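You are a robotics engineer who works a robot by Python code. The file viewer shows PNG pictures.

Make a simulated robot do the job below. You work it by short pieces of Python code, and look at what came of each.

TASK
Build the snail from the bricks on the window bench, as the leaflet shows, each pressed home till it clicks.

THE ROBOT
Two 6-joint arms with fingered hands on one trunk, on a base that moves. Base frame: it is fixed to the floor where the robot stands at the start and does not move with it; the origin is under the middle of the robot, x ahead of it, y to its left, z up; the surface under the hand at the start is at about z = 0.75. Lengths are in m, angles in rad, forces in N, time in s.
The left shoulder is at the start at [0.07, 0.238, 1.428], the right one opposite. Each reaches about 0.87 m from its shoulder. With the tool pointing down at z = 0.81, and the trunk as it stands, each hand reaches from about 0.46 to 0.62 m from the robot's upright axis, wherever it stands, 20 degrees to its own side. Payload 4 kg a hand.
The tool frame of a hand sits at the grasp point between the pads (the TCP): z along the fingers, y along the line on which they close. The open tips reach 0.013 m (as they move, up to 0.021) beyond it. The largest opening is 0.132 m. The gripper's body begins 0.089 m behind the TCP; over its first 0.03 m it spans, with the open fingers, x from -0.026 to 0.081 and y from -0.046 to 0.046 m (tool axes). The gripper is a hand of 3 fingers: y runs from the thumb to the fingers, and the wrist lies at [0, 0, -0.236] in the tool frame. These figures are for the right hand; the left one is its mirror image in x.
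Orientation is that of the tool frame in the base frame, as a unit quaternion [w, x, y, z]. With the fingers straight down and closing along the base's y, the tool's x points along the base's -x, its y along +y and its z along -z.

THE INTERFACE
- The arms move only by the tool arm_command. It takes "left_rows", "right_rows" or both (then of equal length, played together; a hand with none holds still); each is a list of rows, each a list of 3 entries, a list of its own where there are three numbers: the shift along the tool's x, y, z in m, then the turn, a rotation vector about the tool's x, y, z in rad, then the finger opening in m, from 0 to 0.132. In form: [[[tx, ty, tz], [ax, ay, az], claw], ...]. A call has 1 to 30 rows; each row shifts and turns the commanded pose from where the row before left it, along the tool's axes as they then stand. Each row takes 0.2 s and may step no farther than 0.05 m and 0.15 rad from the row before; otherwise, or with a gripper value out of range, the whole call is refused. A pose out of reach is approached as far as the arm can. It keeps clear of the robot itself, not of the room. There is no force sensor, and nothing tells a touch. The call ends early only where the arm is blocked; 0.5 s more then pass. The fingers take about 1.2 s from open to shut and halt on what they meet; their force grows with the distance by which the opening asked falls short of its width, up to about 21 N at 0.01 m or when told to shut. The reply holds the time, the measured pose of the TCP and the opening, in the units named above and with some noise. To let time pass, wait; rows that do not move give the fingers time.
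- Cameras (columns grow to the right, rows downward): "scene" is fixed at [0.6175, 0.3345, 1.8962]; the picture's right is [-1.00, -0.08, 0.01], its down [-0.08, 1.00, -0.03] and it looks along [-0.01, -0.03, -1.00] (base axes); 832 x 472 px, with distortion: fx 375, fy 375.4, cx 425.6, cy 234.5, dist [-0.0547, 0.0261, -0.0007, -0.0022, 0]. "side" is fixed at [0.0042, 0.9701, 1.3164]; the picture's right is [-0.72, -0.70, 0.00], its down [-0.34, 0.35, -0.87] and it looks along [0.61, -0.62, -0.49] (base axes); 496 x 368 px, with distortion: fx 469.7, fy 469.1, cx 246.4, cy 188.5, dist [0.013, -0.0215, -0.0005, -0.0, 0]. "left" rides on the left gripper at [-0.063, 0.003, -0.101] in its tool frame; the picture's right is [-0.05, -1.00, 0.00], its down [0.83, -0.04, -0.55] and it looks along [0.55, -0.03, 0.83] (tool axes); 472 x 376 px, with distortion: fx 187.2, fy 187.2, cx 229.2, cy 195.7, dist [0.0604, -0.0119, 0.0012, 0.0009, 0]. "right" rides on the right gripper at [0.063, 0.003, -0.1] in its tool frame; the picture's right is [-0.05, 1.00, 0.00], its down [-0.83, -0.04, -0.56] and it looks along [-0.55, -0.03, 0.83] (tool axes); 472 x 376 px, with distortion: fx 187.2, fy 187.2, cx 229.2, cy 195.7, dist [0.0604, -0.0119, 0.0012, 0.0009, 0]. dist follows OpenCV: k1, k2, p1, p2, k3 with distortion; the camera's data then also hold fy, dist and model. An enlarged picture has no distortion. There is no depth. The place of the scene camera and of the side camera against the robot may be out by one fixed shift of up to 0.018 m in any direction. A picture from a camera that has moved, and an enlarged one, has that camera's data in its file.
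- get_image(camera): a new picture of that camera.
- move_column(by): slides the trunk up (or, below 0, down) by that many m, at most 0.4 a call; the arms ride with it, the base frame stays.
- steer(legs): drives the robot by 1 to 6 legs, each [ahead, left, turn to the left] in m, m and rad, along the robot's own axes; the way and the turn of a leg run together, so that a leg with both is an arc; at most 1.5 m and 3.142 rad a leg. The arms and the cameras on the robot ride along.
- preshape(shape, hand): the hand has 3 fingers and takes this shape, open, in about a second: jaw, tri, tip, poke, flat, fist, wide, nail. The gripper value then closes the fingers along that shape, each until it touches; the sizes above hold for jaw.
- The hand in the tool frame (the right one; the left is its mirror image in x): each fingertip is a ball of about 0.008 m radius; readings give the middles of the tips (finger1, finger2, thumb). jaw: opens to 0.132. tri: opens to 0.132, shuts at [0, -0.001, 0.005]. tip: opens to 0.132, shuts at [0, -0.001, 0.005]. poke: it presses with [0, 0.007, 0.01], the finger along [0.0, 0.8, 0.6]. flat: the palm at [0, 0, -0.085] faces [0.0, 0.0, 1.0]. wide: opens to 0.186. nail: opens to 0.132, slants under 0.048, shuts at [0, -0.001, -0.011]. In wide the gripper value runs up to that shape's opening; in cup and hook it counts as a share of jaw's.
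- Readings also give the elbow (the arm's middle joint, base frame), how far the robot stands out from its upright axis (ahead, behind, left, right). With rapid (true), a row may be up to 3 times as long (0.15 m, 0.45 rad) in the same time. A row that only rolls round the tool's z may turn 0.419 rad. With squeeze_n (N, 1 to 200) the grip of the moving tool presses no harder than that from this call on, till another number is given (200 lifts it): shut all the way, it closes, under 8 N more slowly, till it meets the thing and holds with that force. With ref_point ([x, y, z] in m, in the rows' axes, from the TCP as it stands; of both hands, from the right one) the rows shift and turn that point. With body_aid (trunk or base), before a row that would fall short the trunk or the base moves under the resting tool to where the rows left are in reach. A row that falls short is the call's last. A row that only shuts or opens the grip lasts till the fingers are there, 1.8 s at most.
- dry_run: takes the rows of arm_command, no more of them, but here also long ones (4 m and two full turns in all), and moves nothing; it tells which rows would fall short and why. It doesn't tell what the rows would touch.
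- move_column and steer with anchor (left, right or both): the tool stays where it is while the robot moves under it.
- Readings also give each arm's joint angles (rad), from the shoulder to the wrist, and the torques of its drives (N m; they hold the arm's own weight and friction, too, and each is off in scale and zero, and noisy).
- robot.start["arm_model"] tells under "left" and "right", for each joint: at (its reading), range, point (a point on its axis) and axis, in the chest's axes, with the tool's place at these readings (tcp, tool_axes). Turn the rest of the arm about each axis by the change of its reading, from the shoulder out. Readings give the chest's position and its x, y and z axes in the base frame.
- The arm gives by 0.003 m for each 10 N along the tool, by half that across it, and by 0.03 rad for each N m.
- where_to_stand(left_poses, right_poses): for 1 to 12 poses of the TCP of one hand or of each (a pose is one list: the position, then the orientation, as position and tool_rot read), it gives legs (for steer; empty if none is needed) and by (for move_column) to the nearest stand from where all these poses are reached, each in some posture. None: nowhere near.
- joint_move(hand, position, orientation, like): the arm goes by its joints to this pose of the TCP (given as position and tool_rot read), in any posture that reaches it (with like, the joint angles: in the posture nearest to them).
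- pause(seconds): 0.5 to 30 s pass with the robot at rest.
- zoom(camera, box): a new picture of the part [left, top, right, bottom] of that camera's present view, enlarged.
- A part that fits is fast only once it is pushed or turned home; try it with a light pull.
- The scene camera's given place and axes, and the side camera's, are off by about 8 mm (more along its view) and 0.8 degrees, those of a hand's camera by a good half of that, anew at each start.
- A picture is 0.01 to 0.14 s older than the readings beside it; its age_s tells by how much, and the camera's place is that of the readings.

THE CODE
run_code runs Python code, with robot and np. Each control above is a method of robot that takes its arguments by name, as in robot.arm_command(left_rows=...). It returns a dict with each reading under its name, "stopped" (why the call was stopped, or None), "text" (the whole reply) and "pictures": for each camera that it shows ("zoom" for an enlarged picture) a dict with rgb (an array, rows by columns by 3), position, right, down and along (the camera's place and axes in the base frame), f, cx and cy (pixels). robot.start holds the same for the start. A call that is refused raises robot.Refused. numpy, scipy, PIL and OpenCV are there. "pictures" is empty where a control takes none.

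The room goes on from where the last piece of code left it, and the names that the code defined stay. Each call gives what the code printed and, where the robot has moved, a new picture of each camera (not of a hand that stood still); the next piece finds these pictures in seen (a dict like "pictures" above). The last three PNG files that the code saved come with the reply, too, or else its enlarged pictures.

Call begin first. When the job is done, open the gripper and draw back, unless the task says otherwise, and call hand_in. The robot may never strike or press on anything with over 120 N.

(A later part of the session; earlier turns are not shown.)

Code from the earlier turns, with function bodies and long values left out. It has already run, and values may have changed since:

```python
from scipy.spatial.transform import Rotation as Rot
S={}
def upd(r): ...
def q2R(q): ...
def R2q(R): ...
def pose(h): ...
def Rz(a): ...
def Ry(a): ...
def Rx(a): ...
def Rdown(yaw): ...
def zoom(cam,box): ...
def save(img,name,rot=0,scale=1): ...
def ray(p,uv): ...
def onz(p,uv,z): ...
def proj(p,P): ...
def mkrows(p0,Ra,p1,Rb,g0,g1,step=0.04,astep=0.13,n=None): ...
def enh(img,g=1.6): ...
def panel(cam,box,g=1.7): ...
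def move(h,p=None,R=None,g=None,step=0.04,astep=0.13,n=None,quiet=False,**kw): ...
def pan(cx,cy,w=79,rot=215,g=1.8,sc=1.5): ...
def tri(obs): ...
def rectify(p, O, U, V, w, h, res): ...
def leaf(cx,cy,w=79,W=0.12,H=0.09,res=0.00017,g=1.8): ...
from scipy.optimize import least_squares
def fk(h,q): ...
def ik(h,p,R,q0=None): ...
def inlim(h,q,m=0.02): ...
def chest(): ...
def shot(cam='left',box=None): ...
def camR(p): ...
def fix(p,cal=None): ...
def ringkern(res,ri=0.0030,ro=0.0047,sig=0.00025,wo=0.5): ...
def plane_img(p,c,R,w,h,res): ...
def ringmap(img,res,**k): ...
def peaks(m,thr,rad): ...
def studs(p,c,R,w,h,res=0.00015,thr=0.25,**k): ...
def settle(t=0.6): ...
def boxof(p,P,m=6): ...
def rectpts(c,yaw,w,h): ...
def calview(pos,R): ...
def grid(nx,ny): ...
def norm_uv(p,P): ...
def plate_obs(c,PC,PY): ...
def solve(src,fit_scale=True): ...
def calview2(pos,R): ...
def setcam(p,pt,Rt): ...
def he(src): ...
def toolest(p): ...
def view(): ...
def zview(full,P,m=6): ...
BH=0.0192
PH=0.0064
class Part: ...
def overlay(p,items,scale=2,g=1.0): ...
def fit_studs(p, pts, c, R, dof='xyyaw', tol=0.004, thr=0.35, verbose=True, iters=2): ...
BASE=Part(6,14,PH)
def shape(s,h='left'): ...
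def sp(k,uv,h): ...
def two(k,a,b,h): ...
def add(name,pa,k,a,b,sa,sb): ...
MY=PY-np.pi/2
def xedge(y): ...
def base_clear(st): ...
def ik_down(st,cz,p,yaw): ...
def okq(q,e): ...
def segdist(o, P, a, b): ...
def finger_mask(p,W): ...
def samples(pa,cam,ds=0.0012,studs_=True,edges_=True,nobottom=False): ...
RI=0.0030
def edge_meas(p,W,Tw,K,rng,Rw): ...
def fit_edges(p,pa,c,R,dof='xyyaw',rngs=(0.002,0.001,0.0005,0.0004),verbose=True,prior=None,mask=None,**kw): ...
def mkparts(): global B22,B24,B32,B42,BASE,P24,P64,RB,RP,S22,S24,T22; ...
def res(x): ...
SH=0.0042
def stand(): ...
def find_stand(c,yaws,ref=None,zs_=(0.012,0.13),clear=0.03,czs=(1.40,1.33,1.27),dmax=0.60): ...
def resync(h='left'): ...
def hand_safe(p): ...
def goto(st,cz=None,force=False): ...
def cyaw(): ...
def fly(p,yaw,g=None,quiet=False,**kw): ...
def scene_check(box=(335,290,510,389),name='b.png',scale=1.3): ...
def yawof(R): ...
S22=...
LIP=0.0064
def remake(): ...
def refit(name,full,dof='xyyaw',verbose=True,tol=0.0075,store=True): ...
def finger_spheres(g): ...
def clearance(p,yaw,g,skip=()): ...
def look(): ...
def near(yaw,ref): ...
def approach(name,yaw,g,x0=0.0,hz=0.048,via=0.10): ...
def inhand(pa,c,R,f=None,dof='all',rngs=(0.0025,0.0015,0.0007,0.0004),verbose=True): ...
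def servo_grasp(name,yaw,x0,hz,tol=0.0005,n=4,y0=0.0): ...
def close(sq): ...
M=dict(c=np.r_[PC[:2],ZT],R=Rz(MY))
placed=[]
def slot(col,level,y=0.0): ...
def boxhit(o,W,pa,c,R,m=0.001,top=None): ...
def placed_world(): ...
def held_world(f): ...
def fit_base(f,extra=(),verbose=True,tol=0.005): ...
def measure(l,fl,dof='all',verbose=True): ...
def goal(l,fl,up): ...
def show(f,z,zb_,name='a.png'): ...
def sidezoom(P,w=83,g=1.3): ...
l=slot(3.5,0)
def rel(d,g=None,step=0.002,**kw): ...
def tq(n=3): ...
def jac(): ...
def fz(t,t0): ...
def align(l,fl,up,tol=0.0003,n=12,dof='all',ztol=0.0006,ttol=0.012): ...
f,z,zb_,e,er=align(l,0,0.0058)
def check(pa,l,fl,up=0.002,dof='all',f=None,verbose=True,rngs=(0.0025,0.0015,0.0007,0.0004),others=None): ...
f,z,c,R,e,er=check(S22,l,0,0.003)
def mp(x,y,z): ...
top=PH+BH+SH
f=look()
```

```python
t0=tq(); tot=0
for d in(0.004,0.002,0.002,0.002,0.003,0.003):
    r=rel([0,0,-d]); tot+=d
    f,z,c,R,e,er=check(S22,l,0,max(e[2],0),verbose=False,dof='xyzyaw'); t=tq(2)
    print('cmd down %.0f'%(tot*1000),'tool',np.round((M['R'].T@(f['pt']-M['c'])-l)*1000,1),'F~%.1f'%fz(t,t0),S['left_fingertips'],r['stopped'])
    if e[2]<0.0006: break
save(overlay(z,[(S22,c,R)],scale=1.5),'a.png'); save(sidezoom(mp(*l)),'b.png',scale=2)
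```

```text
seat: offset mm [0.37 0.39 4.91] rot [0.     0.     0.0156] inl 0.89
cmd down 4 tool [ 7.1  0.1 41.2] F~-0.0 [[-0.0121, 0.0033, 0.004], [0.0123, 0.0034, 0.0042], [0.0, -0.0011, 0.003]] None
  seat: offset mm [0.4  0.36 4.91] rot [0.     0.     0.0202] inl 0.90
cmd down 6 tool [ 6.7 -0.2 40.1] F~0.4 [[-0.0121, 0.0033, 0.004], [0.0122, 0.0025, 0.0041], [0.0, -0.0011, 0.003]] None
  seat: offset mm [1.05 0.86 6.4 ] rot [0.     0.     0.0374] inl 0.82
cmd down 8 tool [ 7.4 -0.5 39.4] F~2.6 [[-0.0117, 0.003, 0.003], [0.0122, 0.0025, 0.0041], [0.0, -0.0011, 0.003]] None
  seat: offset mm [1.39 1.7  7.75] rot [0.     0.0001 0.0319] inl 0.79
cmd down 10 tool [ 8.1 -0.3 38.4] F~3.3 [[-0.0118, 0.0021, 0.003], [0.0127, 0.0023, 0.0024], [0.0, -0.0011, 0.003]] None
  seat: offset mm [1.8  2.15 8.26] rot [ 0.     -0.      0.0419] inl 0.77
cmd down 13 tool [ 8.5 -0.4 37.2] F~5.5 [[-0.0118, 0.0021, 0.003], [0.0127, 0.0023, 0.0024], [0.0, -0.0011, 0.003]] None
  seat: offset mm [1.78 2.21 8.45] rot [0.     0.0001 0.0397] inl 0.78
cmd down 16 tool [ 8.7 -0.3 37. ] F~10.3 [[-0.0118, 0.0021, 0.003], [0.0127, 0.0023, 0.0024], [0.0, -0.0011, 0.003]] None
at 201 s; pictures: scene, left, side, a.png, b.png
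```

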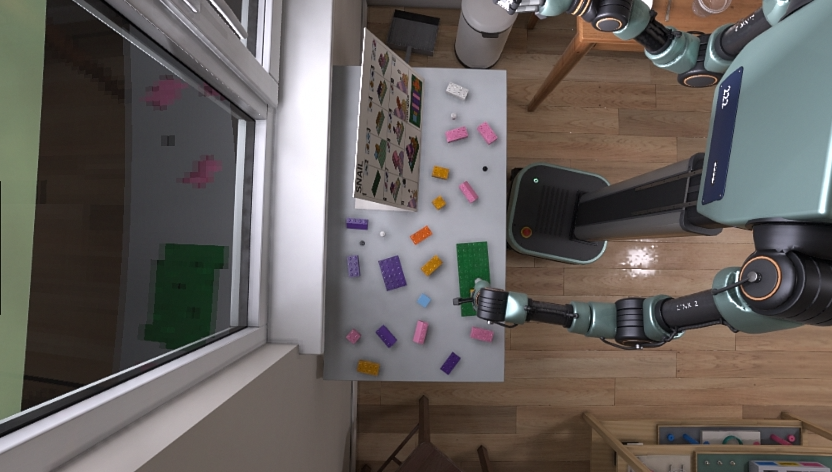

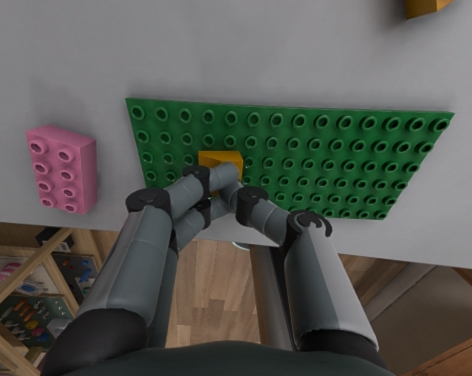

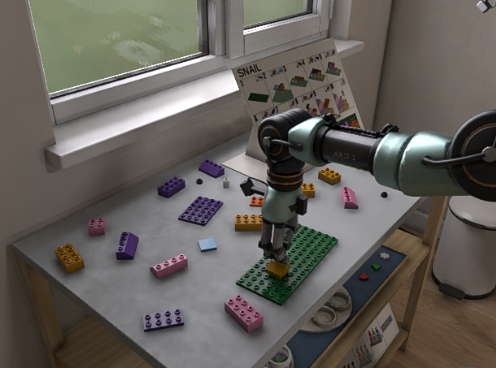

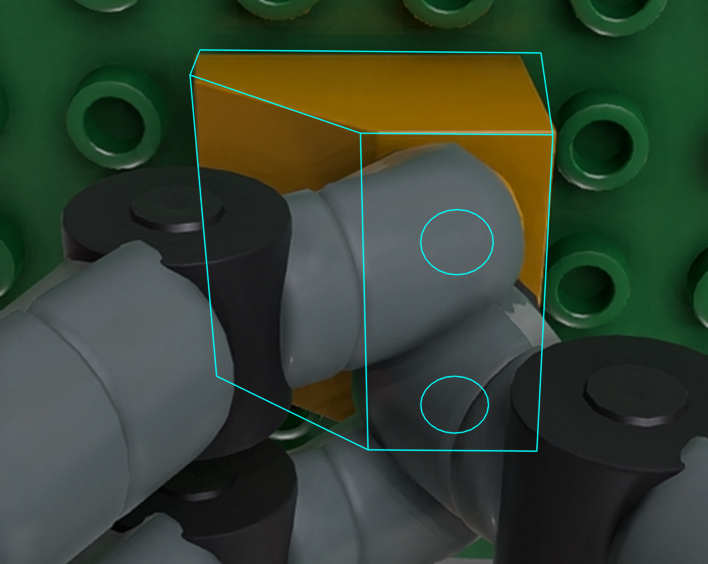

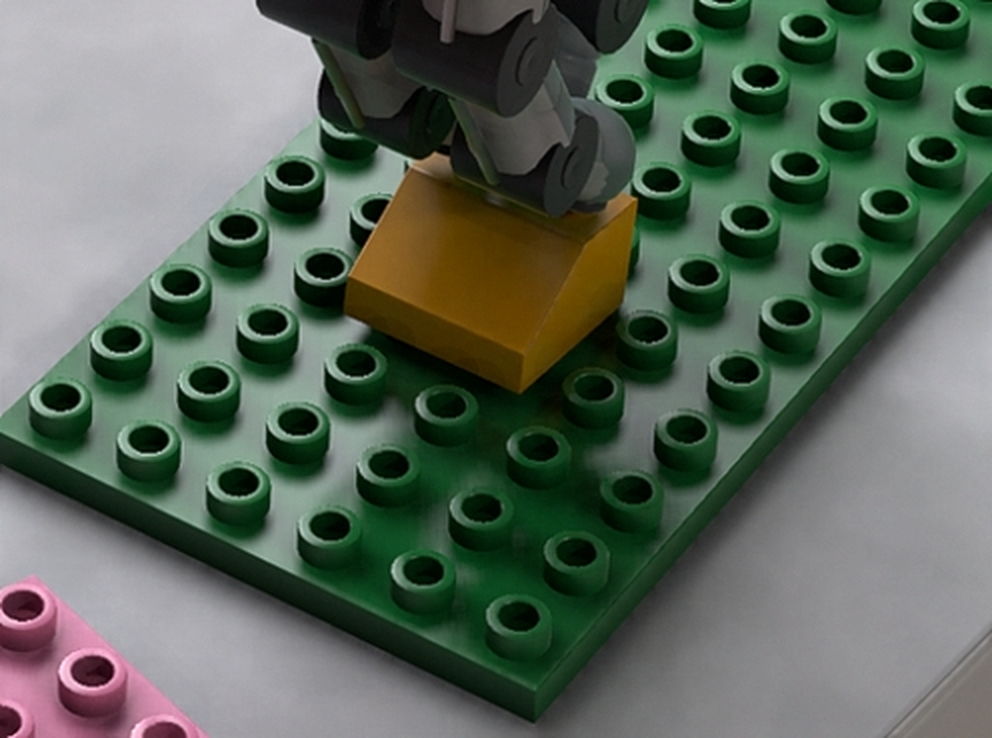

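```python
cc=mp(*l)+[0,0,0.003]; RR=M['R']@Ry(0.12)
c,R,inl=fit_edges(z,S22,cc,RR,'all',rngs=(0.0025,0.0015,0.0007,0.0004),studs_=False); print((M['R'].T@(c-M['c'])-l)*1000,Rot.from_matrix(M['R'].T@R).as_rotvec())
rel([0,0,0.02],step=0.004); rel([0,0,0.012],step=0.01)
fly(mp(l[0],0,0.062),MY+np.pi/2,g=0.07,quiet=True)
f,z,c,R,e,er=check(S22,l,0,0.003)
save(overlay(z,[(S22,c,R)],scale=1.5),'a.png'); save(sidezoom(mp(*l)),'b.png',scale=2)
```

```text
edges 86 inl 0.97 med 0.020 c [0.442  0.4478 0.7585] rv [ 0.0907  0.109  -1.3954] moved [-0.29  0.08 -0.44]
[-0.1287 -0.2685  2.5616] [-0.0022  0.1312  0.0022]
  base: 61/61 rms 0.051 [0.4499 0.4008 0.7493] yaw -1.3994 tilt [ 0.0006 -0.0014]
  seat: offset mm [-0.49  0.31  3.12] rot [0.0099 0.1419 0.0048] inl 0.93
at 205 s; pictures: scene, left, side, a.png, b.png
```

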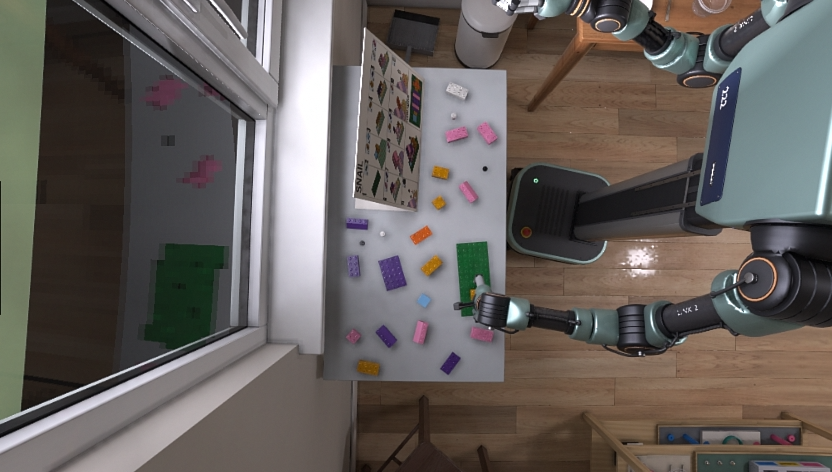

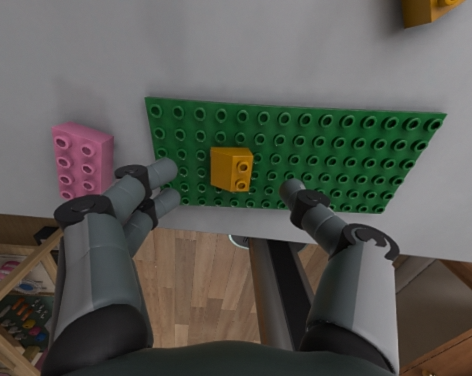

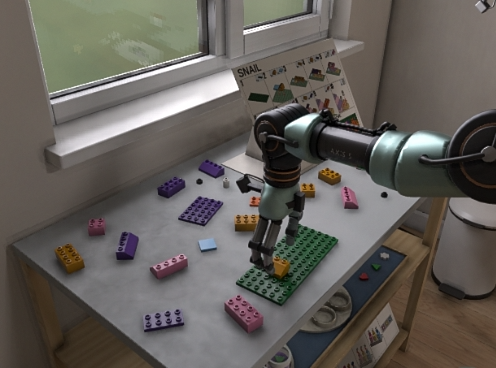

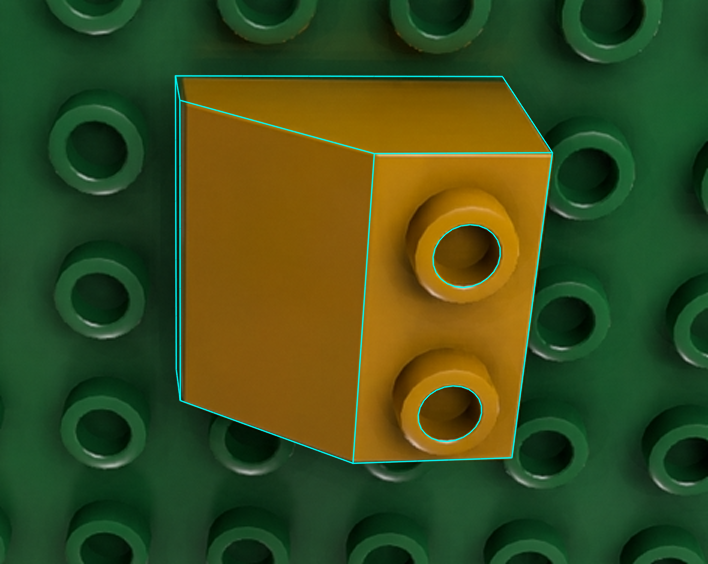

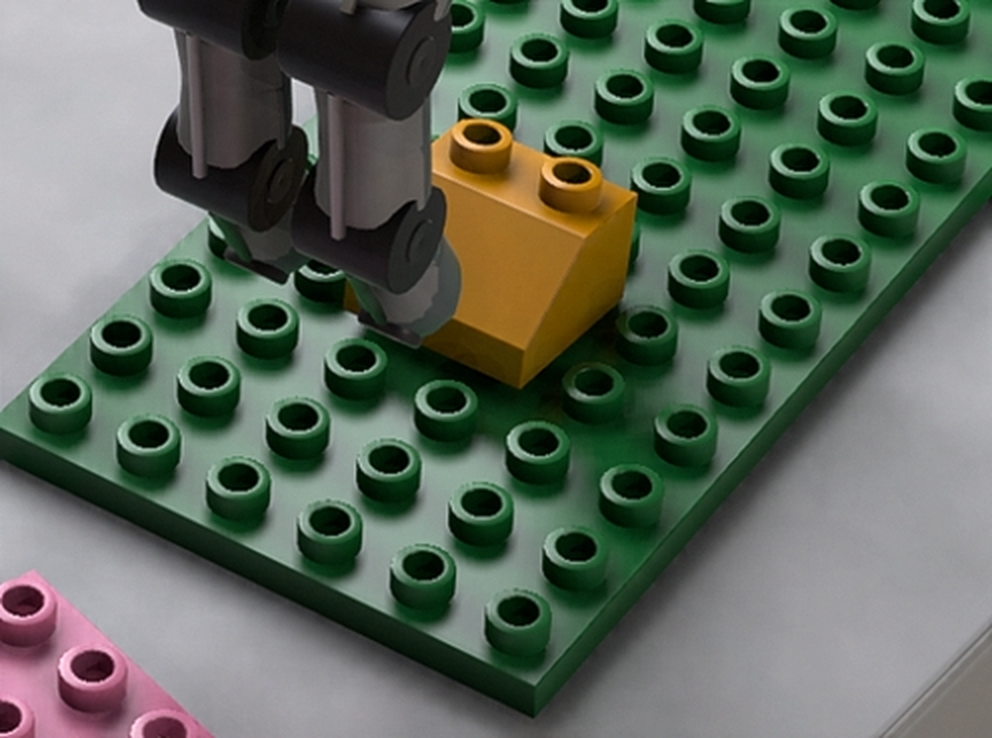

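```python
def toolpos(f): return M['R'].T@(f['pt']-M['c'])
def servo_tool(loc,yaw,tol=0.0007,n=4):
    for i in range(n):
        f=look(); fit_base(f,verbose=False); e_=toolpos(f)-loc
        if np.abs(e_).max()<tol: break
        fly(mp(*loc),yaw,quiet=True,step=0.01)
    return f
placed=[('yslope',S22,l,0)]
fly(mp(l[0]-0.005,0,0.06),MY+np.pi/2,g=0.0,quiet=True); settle(1.2)
f=servo_tool(l+[-0.005,0,0.036],MY+np.pi/2); print((toolpos(f)-l)*1000)
def track(pa,c,R,f,l):
    z=zview(f,pa.hull()@R.T+c,m=8)
    c,R,inl=fit_edges(z,pa,c,R,'all',rngs=(0.0015,0.0007,0.0004),studs_=False,verbose=False)
    print('   part',np.round((M['R'].T@(c-M['c'])-l)*1000,2),np.round(Rot.from_matrix(M['R'].T@R).as_rotvec(),3),'inl %.2f'%inl)
    return z,c,R
t0=tq(); tot=0
for d in(0.005,0.003,0.003,0.003):
    r=rel([0,0,-d]); tot+=d; f=look(); fit_base(f,verbose=False); t=tq(2)
    print('cmd down %.0f'%(tot*1000),'tool',np.round((toolpos(f)-l)*1000,1),'F~%.1f'%fz(t,t0),S['left_fingertips'],r['stopped'])
    z,c,R=track(S22,c,R,f,l)
save(overlay(z,[(S22,c,R)],scale=1.5),'a.png'); save(sidezoom(mp(*l)),'b.png',scale=2)
```

```text
[-5.2774  0.0498 35.4739]
cmd down 5 tool [-5.6 -0.  31.2] F~2.7 [[-0.0123, 0.0012, 0.0038], [0.0121, 0.0018, 0.004], [0.0001, -0.0021, 0.0018]] None
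   part [-0.12 -0.09  2.45] [ 0.007  0.131 -0.001] inl 0.91
cmd down 8 tool [-6.1 -0.4 30.4] F~3.0 [[-0.0123, 0.0012, 0.0038], [0.0121, 0.0018, 0.004], [0.0001, -0.0021, 0.0018]] None
   part [0.22 2.59 3.98] [0.075 0.07  0.018] inl 0.79
cmd down 11 tool [-7.1  0.  29.5] F~7.6 [[-0.012, 0.004, 0.0049], [0.0119, 0.0029, 0.0063], [-0.0003, -0.0009, 0.0018]] None
   part [0.88 2.38 1.38] [0.127 0.092 0.034] inl 0.78
cmd down 14 tool [-5.  -0.4 22.2] F~0.0 [[-0.0112, 0.0005, 0.0041], [0.012, 0.0016, 0.0044], [0.0001, -0.0017, 0.0015]] None
   part [3.14 3.59 3.91] [0.12  0.063 0.044] inl 0.51
at 227 s; pictures: scene, left, side, a.png, b.png
```

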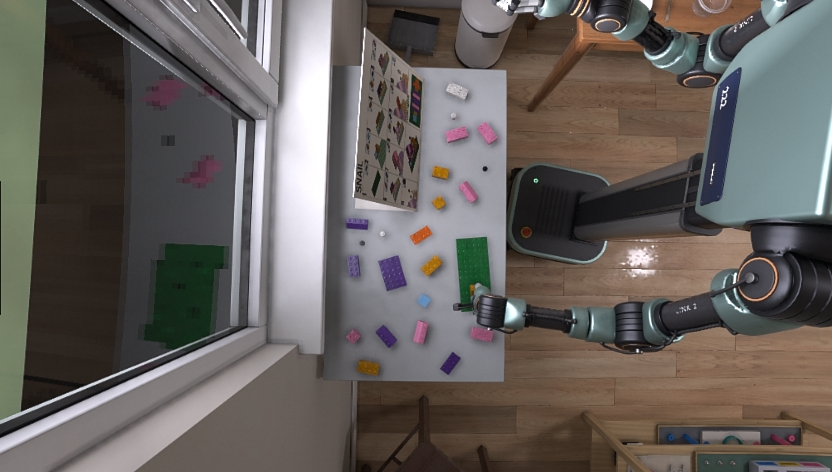

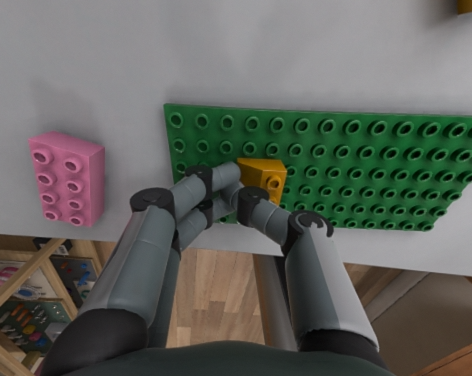

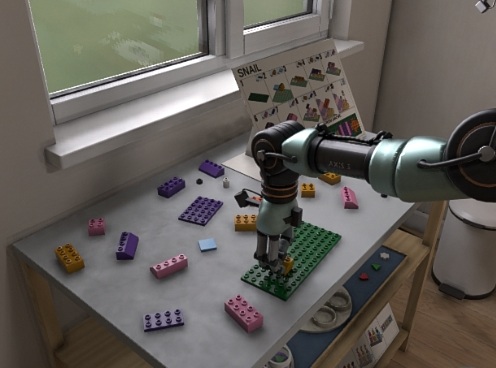

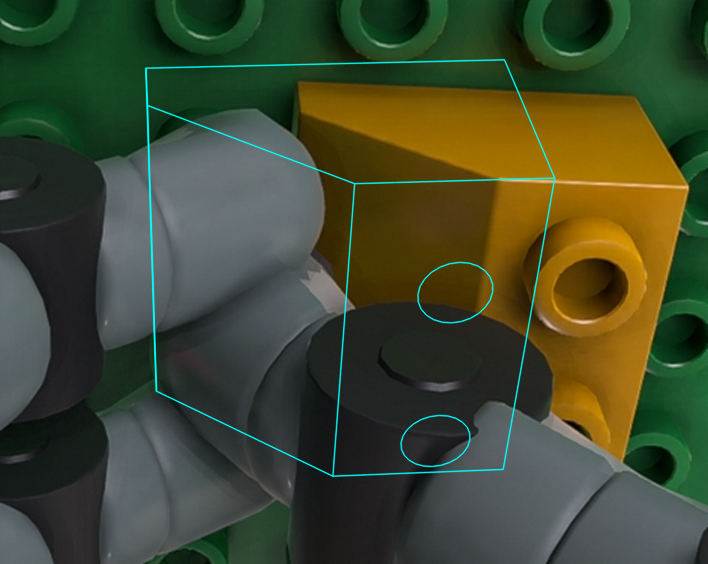

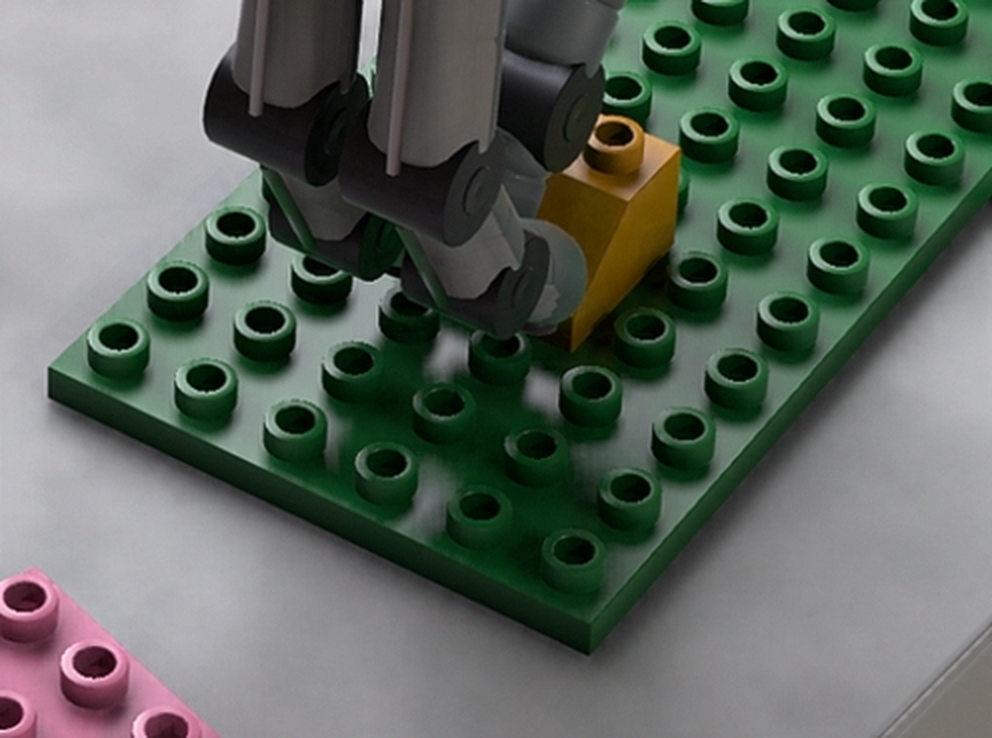

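```python
rel(M['R']@[-0.004,0,0.01],step=0.005); rel([0,0,0.035],step=0.012)
M['c']=M['c']+M['R']@[0.016,0,0]
fly(mp(l[0],0,0.062),MY+np.pi/2,g=0.07,quiet=True)
f=look(); zb_=fit_base(f); save(overlay(f,[(BASE,M['c'],M['R'])],scale=2),'c.png')
f,z,c,R,e,er=check(S22,l,0,0.003,f=f)
save(overlay(z,[(S22,c,R)],scale=1.5),'a.png')
```

```text
base: 66/66 rms 0.050 [0.4519 0.3865 0.7493] yaw -1.4000 tilt [-0.0004 -0.0007]
  base: 68/68 rms 0.044 [0.4519 0.3865 0.7494] yaw -1.4000 tilt [-0.0003 -0.0007]
  seat: offset mm [ 0.01 -0.18  0.56] rot [-0.0023  0.0053  0.0017] inl 0.95
at 234 s; pictures: scene, left, side, c.png, a.png
```

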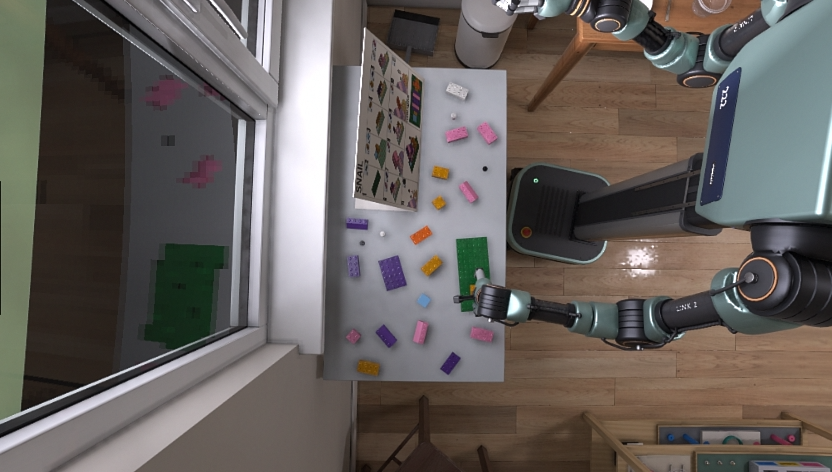

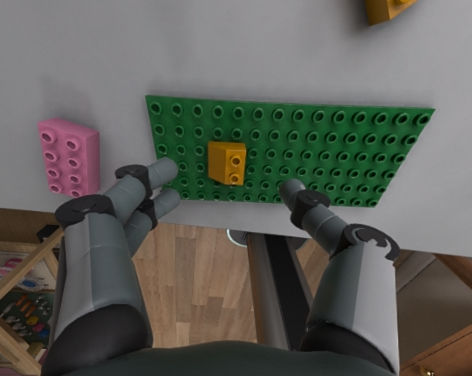

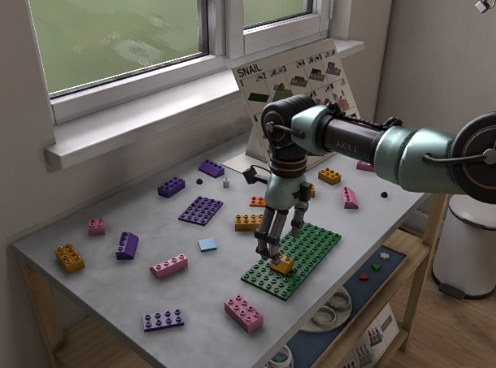

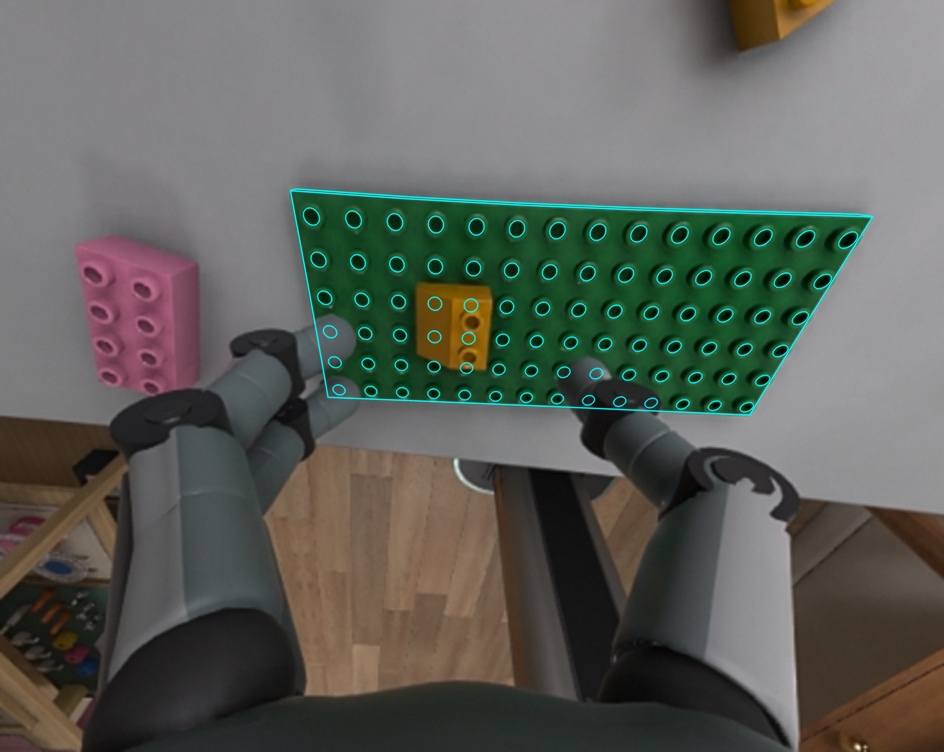

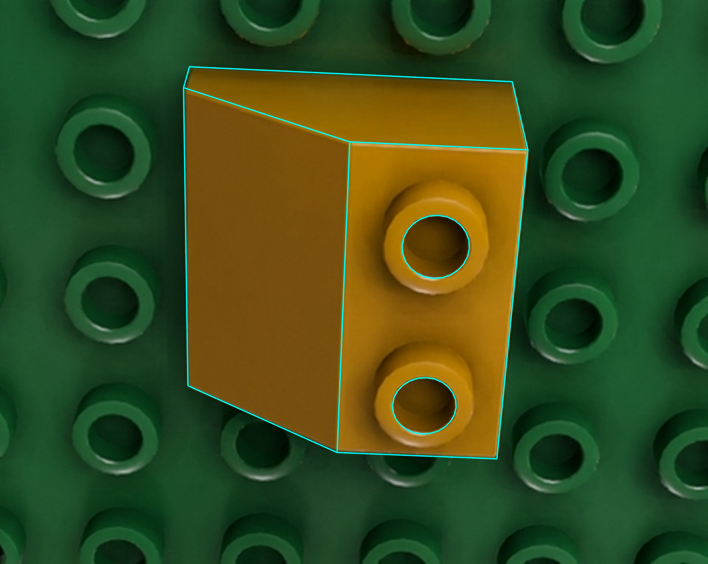

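```python
fly(mp(l[0]+0.007,0,0.06),MY+np.pi/2,g=0.0,quiet=True); settle(1.2)
f=servo_tool(l+[0.007,0,0.040],MY+np.pi/2); print((toolpos(f)-l)*1000)
def track(pa,c,R,f,l,dof='z'):
    c=M['c']+M['R']@l; R=M['R']
    z=zview(f,pa.hull()@R.T+c,m=8)
    c,R,inl=fit_edges(z,pa,c,R,dof,rngs=(0.0015,0.0007,0.0004),studs_=False,verbose=False,nobottom=True)
    print('   part',np.round((M['R'].T@(c-M['c'])-l)*1000,2),np.round(Rot.from_matrix(M['R'].T@R).as_rotvec(),3),'inl %.2f'%inl)
    return z,c,R
t0=tq(); tot=0; z,c,R=track(S22,c,R,f,l); s0=sidezoom(mp(*l))
for d in(0.004,0.003,0.003,0.003,0.003,0.003,0.003):
    r=rel([0,0,-d]); tot+=d; f=look(); fit_base(f,verbose=False); t=tq(2)
    print('cmd down %.0f'%(tot*1000),'tool',np.round((toolpos(f)-l)*1000,1),'F~%.1f'%fz(t,t0),S['left_fingertips'],r['stopped'])
    z,c,R=track(S22,c,R,f,l)
    if r['bad'] or fz(t,t0)>25: break
save(overlay(z,[(S22,c,R)],scale=1.5),'a.png'); save(np.hstack([s0,sidezoom(mp(*l))]),'b.png',scale=1.4)
```

```text
[ 7.5338  0.2741 40.0471]
   part [-0.    0.    0.79] [0. 0. 0.] inl 0.86
cmd down 4 tool [ 7.2  0.8 36.6] F~1.8 [[-0.0118, 0.0012, 0.004], [0.0116, 0.0007, 0.0042], [0.0004, -0.0029, 0.002]] None
   part [ 0.   -0.    1.04] [0. 0. 0.] inl 0.89
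cmd down 7 tool [ 7.2  0.9 36.4] F~6.7 [[-0.0118, 0.0001, 0.0033], [0.012, 0.0, 0.0031], [0.0004, -0.0029, 0.002]] None
   part [0.   0.   1.25] [0. 0. 0.] inl 0.89
cmd down 10 tool [ 7.3  0.9 36.2] F~7.9 [[-0.0118, 0.0001, 0.0033], [0.012, 0.0, 0.0031], [0.0004, -0.0029, 0.002]] None
   part [0.   0.   1.22] [0. 0. 0.] inl 0.91
cmd down 13 tool [ 7.3  0.9 36. ] F~12.6 [[-0.0118, 0.0001, 0.0033], [0.012, 0.0, 0.0031], [0.0004, -0.0029, 0.002]] None
   part [0.   0.   1.07] [0. 0. 0.] inl 0.91
cmd down 16 tool [ 7.4  1.1 35.8] F~15.0 [[-0.0118, 0.0001, 0.0033], [0.012, 0.0, 0.0031], [-0.0003, -0.0027, 0.0016]] None
   part [0.   0.   1.12] [0. 0. 0.] inl 0.91
cmd down 19 tool [ 7.4  1.3 35.5] F~18.2 [[-0.0118, 0.0001, 0.0033], [0.012, 0.0, 0.0031], [0.0, -0.0021, 0.0003]] None
   part [-0.    0.    1.37] [0. 0. 0.] inl 0.88
cmd down 22 tool [ 7.6  1.3 35.4] F~23.4 [[-0.0118, 0.0001, 0.0033], [0.012, 0.0, 0.0031], [0.0, -0.0021, 0.0003]] None
   part [ 0.  -0.   1.3] [0. 0. 0.] inl 0.88
at 256 s; pictures: scene, right, left, side, a.png, b.png
```

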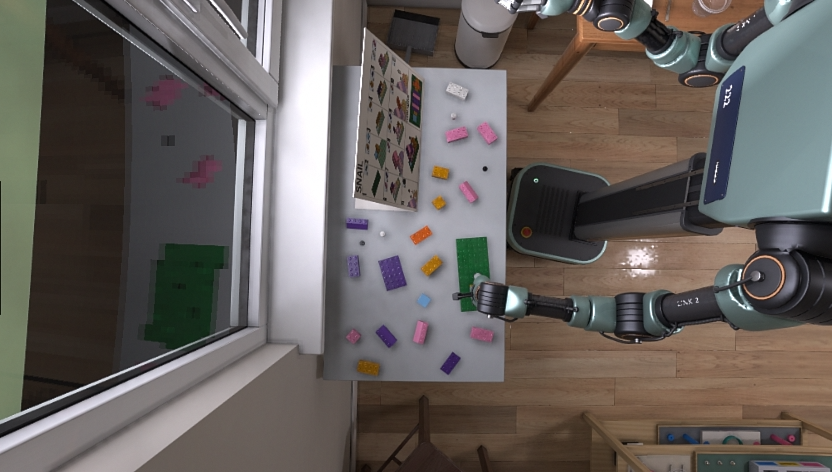

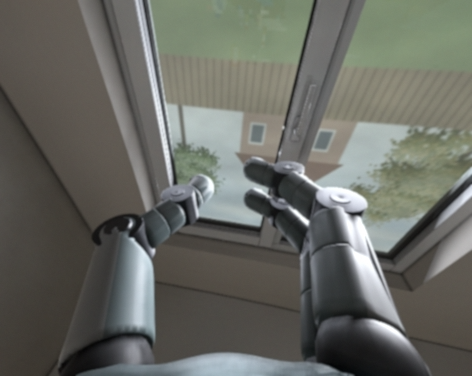

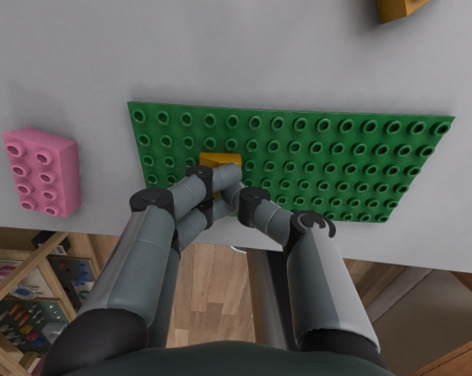

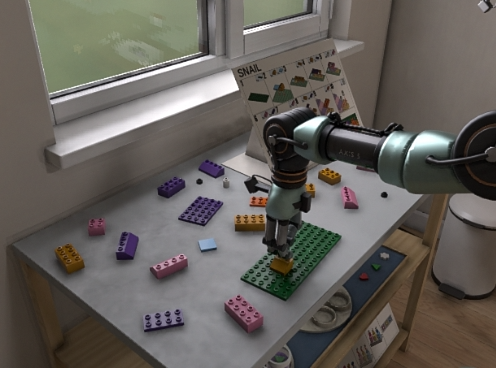

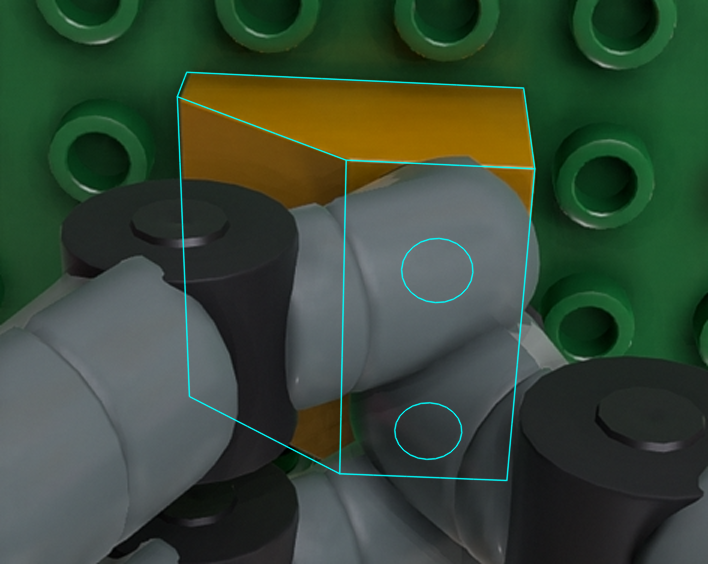

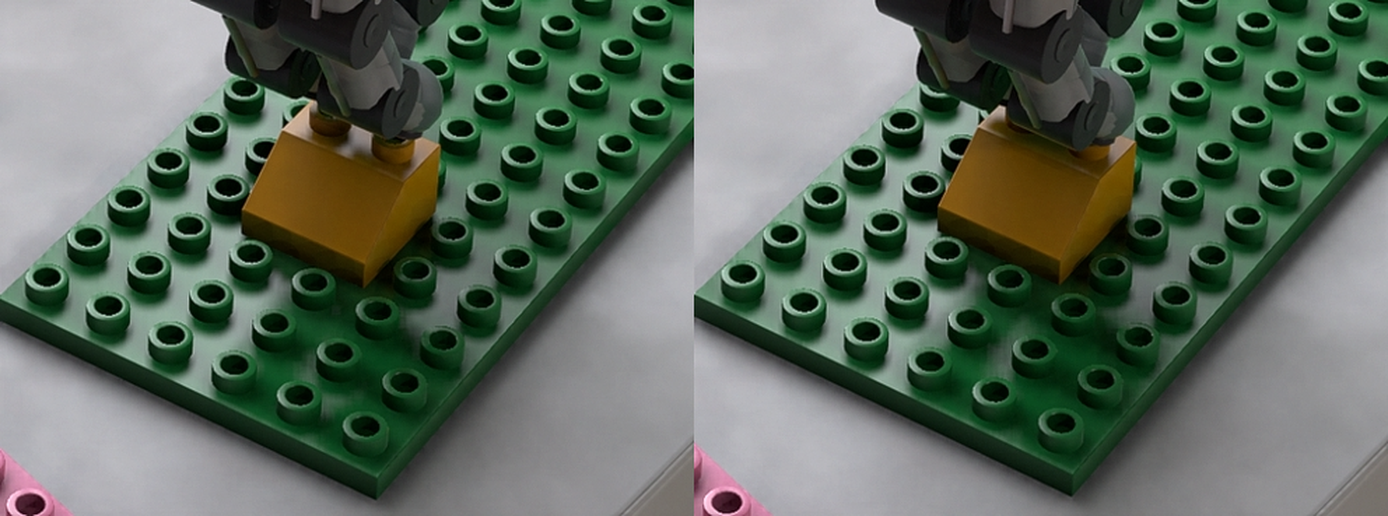

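```python
rel([0,0,0.024],step=0.004); rel([0,0,0.02],step=0.01)
def tomodel(z):
    q=dict(z); R=M['R']; q.pop('_lg',None)
    q['position']=R.T@(z['position']-M['c'])
    for k in('right','down','along'): q[k]=R.T@z[k]
    if 'pt' in z: q['pt']=R.T@(z['pt']-M['c']); q['Rt']=R.T@z['Rt']; q['tips']=S['left_fingertips']
    return q
mv=[]
for yw,off in((MY+np.pi/2,(0,0.02)),(MY,(0.02,0)),(MY-np.pi/2,(0,-0.02)),(MY-2.8,(-0.02,0))):
    fly(mp(l[0]+off[0],off[1],0.052),yw,g=0.09,quiet=True)
    f,z,c,R,e,er=check(S22,l,0,0.0,verbose=False); mv.append(tomodel(z))
fly(mp(l[0],0,0.06),MY,quiet=True)
save(np.vstack([np.hstack([overlay(z,[(S22,l,np.eye(3))],scale=1.4) for z in mv[i:i+2]]) for i in(0,2)]),'a.png')
```

```text
seat: offset mm [-0.   -0.53  0.17] rot [-0.0113  0.0104  0.0005] inl 0.98
  seat: offset mm [-0.42 -0.23  0.8 ] rot [-0.0021  0.0164  0.0001] inl 1.00
  seat: offset mm [-0.56  1.14 -0.95] rot [-0.0031  0.0214  0.0007] inl 0.91
  seat: offset mm [ 0.5   0.02 -0.17] rot [-0.0103 -0.0134 -0.0033] inl 0.81
at 275 s; pictures: scene, right, left, side, a.png
```

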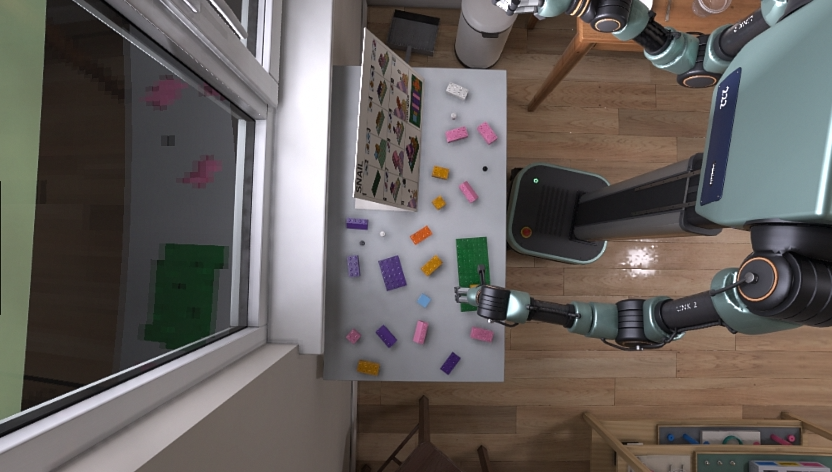

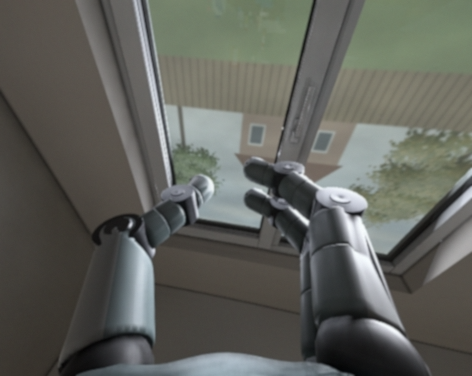

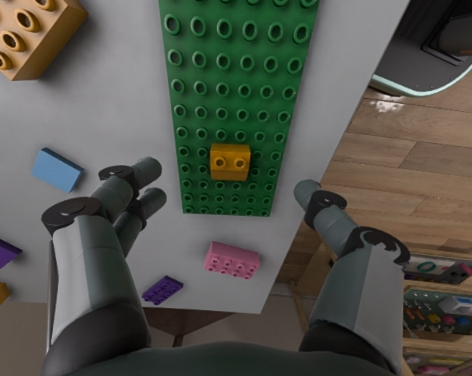

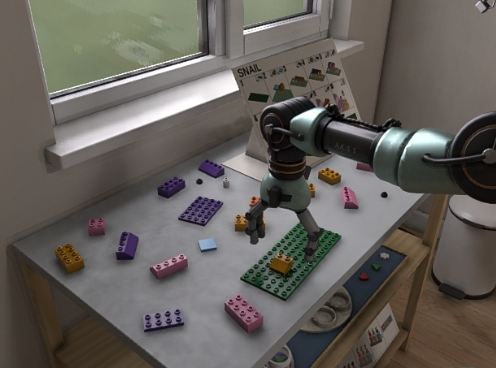

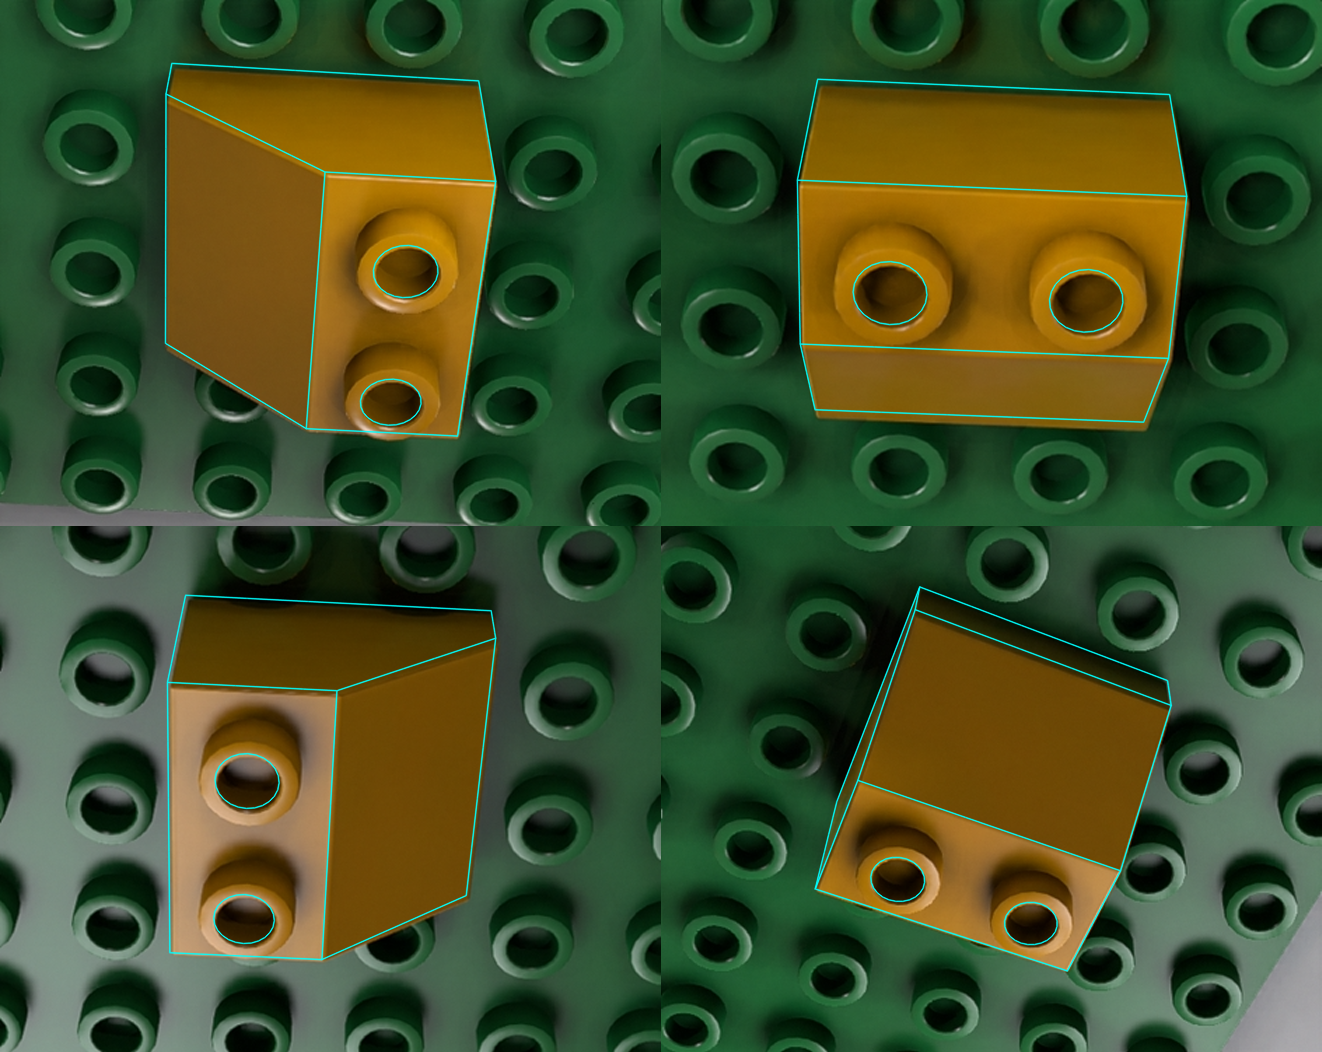

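```python
def multifit(views,pa,c,R,shape=(),rngs=(0.001,0.0006,0.0004),verbose=True,masks=None,nobottom=True):
    c=np.array(c,float); sh=np.zeros(4)  # d lip, d stud height, d gap, d ri
    def deform(X,K,sh):
        Y=X.copy(); e=K==0
        if pa.kind=='slope':
            w=np.clip(-X[:,0]/pa.a,0,1); top=pa.h+(LIP-pa.h)*w; Y[e,2]+=(sh[0]*w*X[:,2]/top)[e]
        Y[~e,2]+=sh[1]; Y[e,0]*=1-sh[2]/pa.a; Y[e,1]*=1-sh[2]/pa.b
        if (~e).any():
            j=np.linalg.norm(X[~e,None,:2]-pa.studs[None,:,:2],axis=2).argmin(1); d=X[~e,:2]-pa.studs[j,:2]; Y[~e,:2]+=d/RI*sh[3]
        return Y
    shape=list(shape)
    for rng in rngs:
        D=[]
        for k,p in enumerate(views):
            X,T,K=samples(pa,R.T@(p['position']-c),nobottom=nobottom); W=deform(X,K,sh)@R.T+c; ok=finger_mask(p,W)
            if masks: ok&=masks(p,W)
            X,T,K,W=X[ok],T[ok],K[ok],W[ok]
            if len(X)<10: continue
            tg,n,ok,w,ppm=edge_meas(p,W,T@R.T,K,rng,R); D.append((p,X[ok],K[ok],tg[ok],n[ok],w[ok],ppm[ok]))
        def app(x):
            s2=sh.copy(); s2[shape]+=x[6:]; return c+x[:3],Rot.from_rotvec(x[3:6]).as_matrix()@R,s2
        def res(x):
            c2,R2,s2=app(x); return np.concatenate([((proj(p,deform(X,K,s2)@R2.T+c2)-tg)*n).sum(1)/ppm*1000*np.sqrt(w) for p,X,K,tg,n,w,ppm in D])
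        s=least_squares(res,np.zeros(6+len(shape)),loss='cauchy',f_scale=rng*250,x_scale=[.001]*3+[.03]*3+[.001]*len(shape))
        c,R,sh=app(s.x)
    return c,R,sh,np.median(abs(s.fun))
for shp in((),(0,),(0,1,2,3)):
    c,R,sh,m=multifit(mv,S22,l,np.eye(3),shp); print(shp,(c-l)*1000,Rot.from_matrix(R).as_rotvec(),sh*1000,m)
# the stud tops alone
for z in mv:
    P,pk,_=studs(z,l+[0.008,0,BH+SH],np.eye(3),0.02,0.034,thr=0.35); print(np.round((P-l)[:,:2]*1000,2).tolist())
```

```text
() [-0.341  -0.2028  0.6356] [-0.0112  0.0108 -0.0028] [0. 0. 0. 0.] 0.12080350630380705
(0,) [ 0.0917 -0.1849  0.4316] [-0.0109 -0.0096 -0.0042] [1.2776 0.     0.     0.    ] 0.1066878903995056
(0, 1, 2, 3) [ 0.0553 -0.1483  0.4096] [-0.01   -0.0074 -0.0048] [ 1.2236  0.0651  0.0683 -0.0215] 0.09762855758836753
[[8.27, -8.35], [8.27, 7.83]]
[[7.78, -8.15], [7.81, 7.88]]
[[7.85, -7.53], [7.85, 8.52]]
[[8.28, -7.68], [8.25, 8.3]]
at 275 s; pictures: none, as the robot has not moved
```

```python
fly(mp(l[0]+0.003,0,0.045),MY,g=0.044,quiet=True)
f=servo_tool(l+[0.003,0,0.0195],MY); print((toolpos(f)-l)*1000)
close(6); s0=sidezoom(mp(*l)); f=look(); fit_base(f); print((toolpos(f)-l)*1000)
Msave=dict(M)
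rel([0,0,0.003]); f=look(); fit_base(f); print((toolpos(f)-l)*1000); s1=sidezoom(mp(*l))
f,z,c,R,e,er=check(S22,l,0,0.0,f=f,verbose=False)
save(np.hstack([s0,s1]),'a.png',scale=1.4)
```

```text
[ 2.9224 -0.1334 19.3026]
  grip 0.0301 [[-0.012, 0.022, 0.0055], [0.012, 0.0223, 0.0051], [0.0, -0.0231, 0.0041]]
  base: 40/40 rms 0.049 [0.4531 0.3857 0.7499] yaw -1.3999 tilt [-0.0025  0.0031]
[ 2.4102  0.1068 19.0341]
  base: 40/40 rms 0.045 [0.4528 0.3853 0.7513] yaw -1.4006 tilt [0.0054 0.0097]
[ 2.3579  0.0519 19.0406]
  seat: offset mm [-0.6  -0.16  0.42] rot [-0.0029  0.0167 -0.0005] inl 1.00
at 283 s; pictures: scene, left, side, a.png
```

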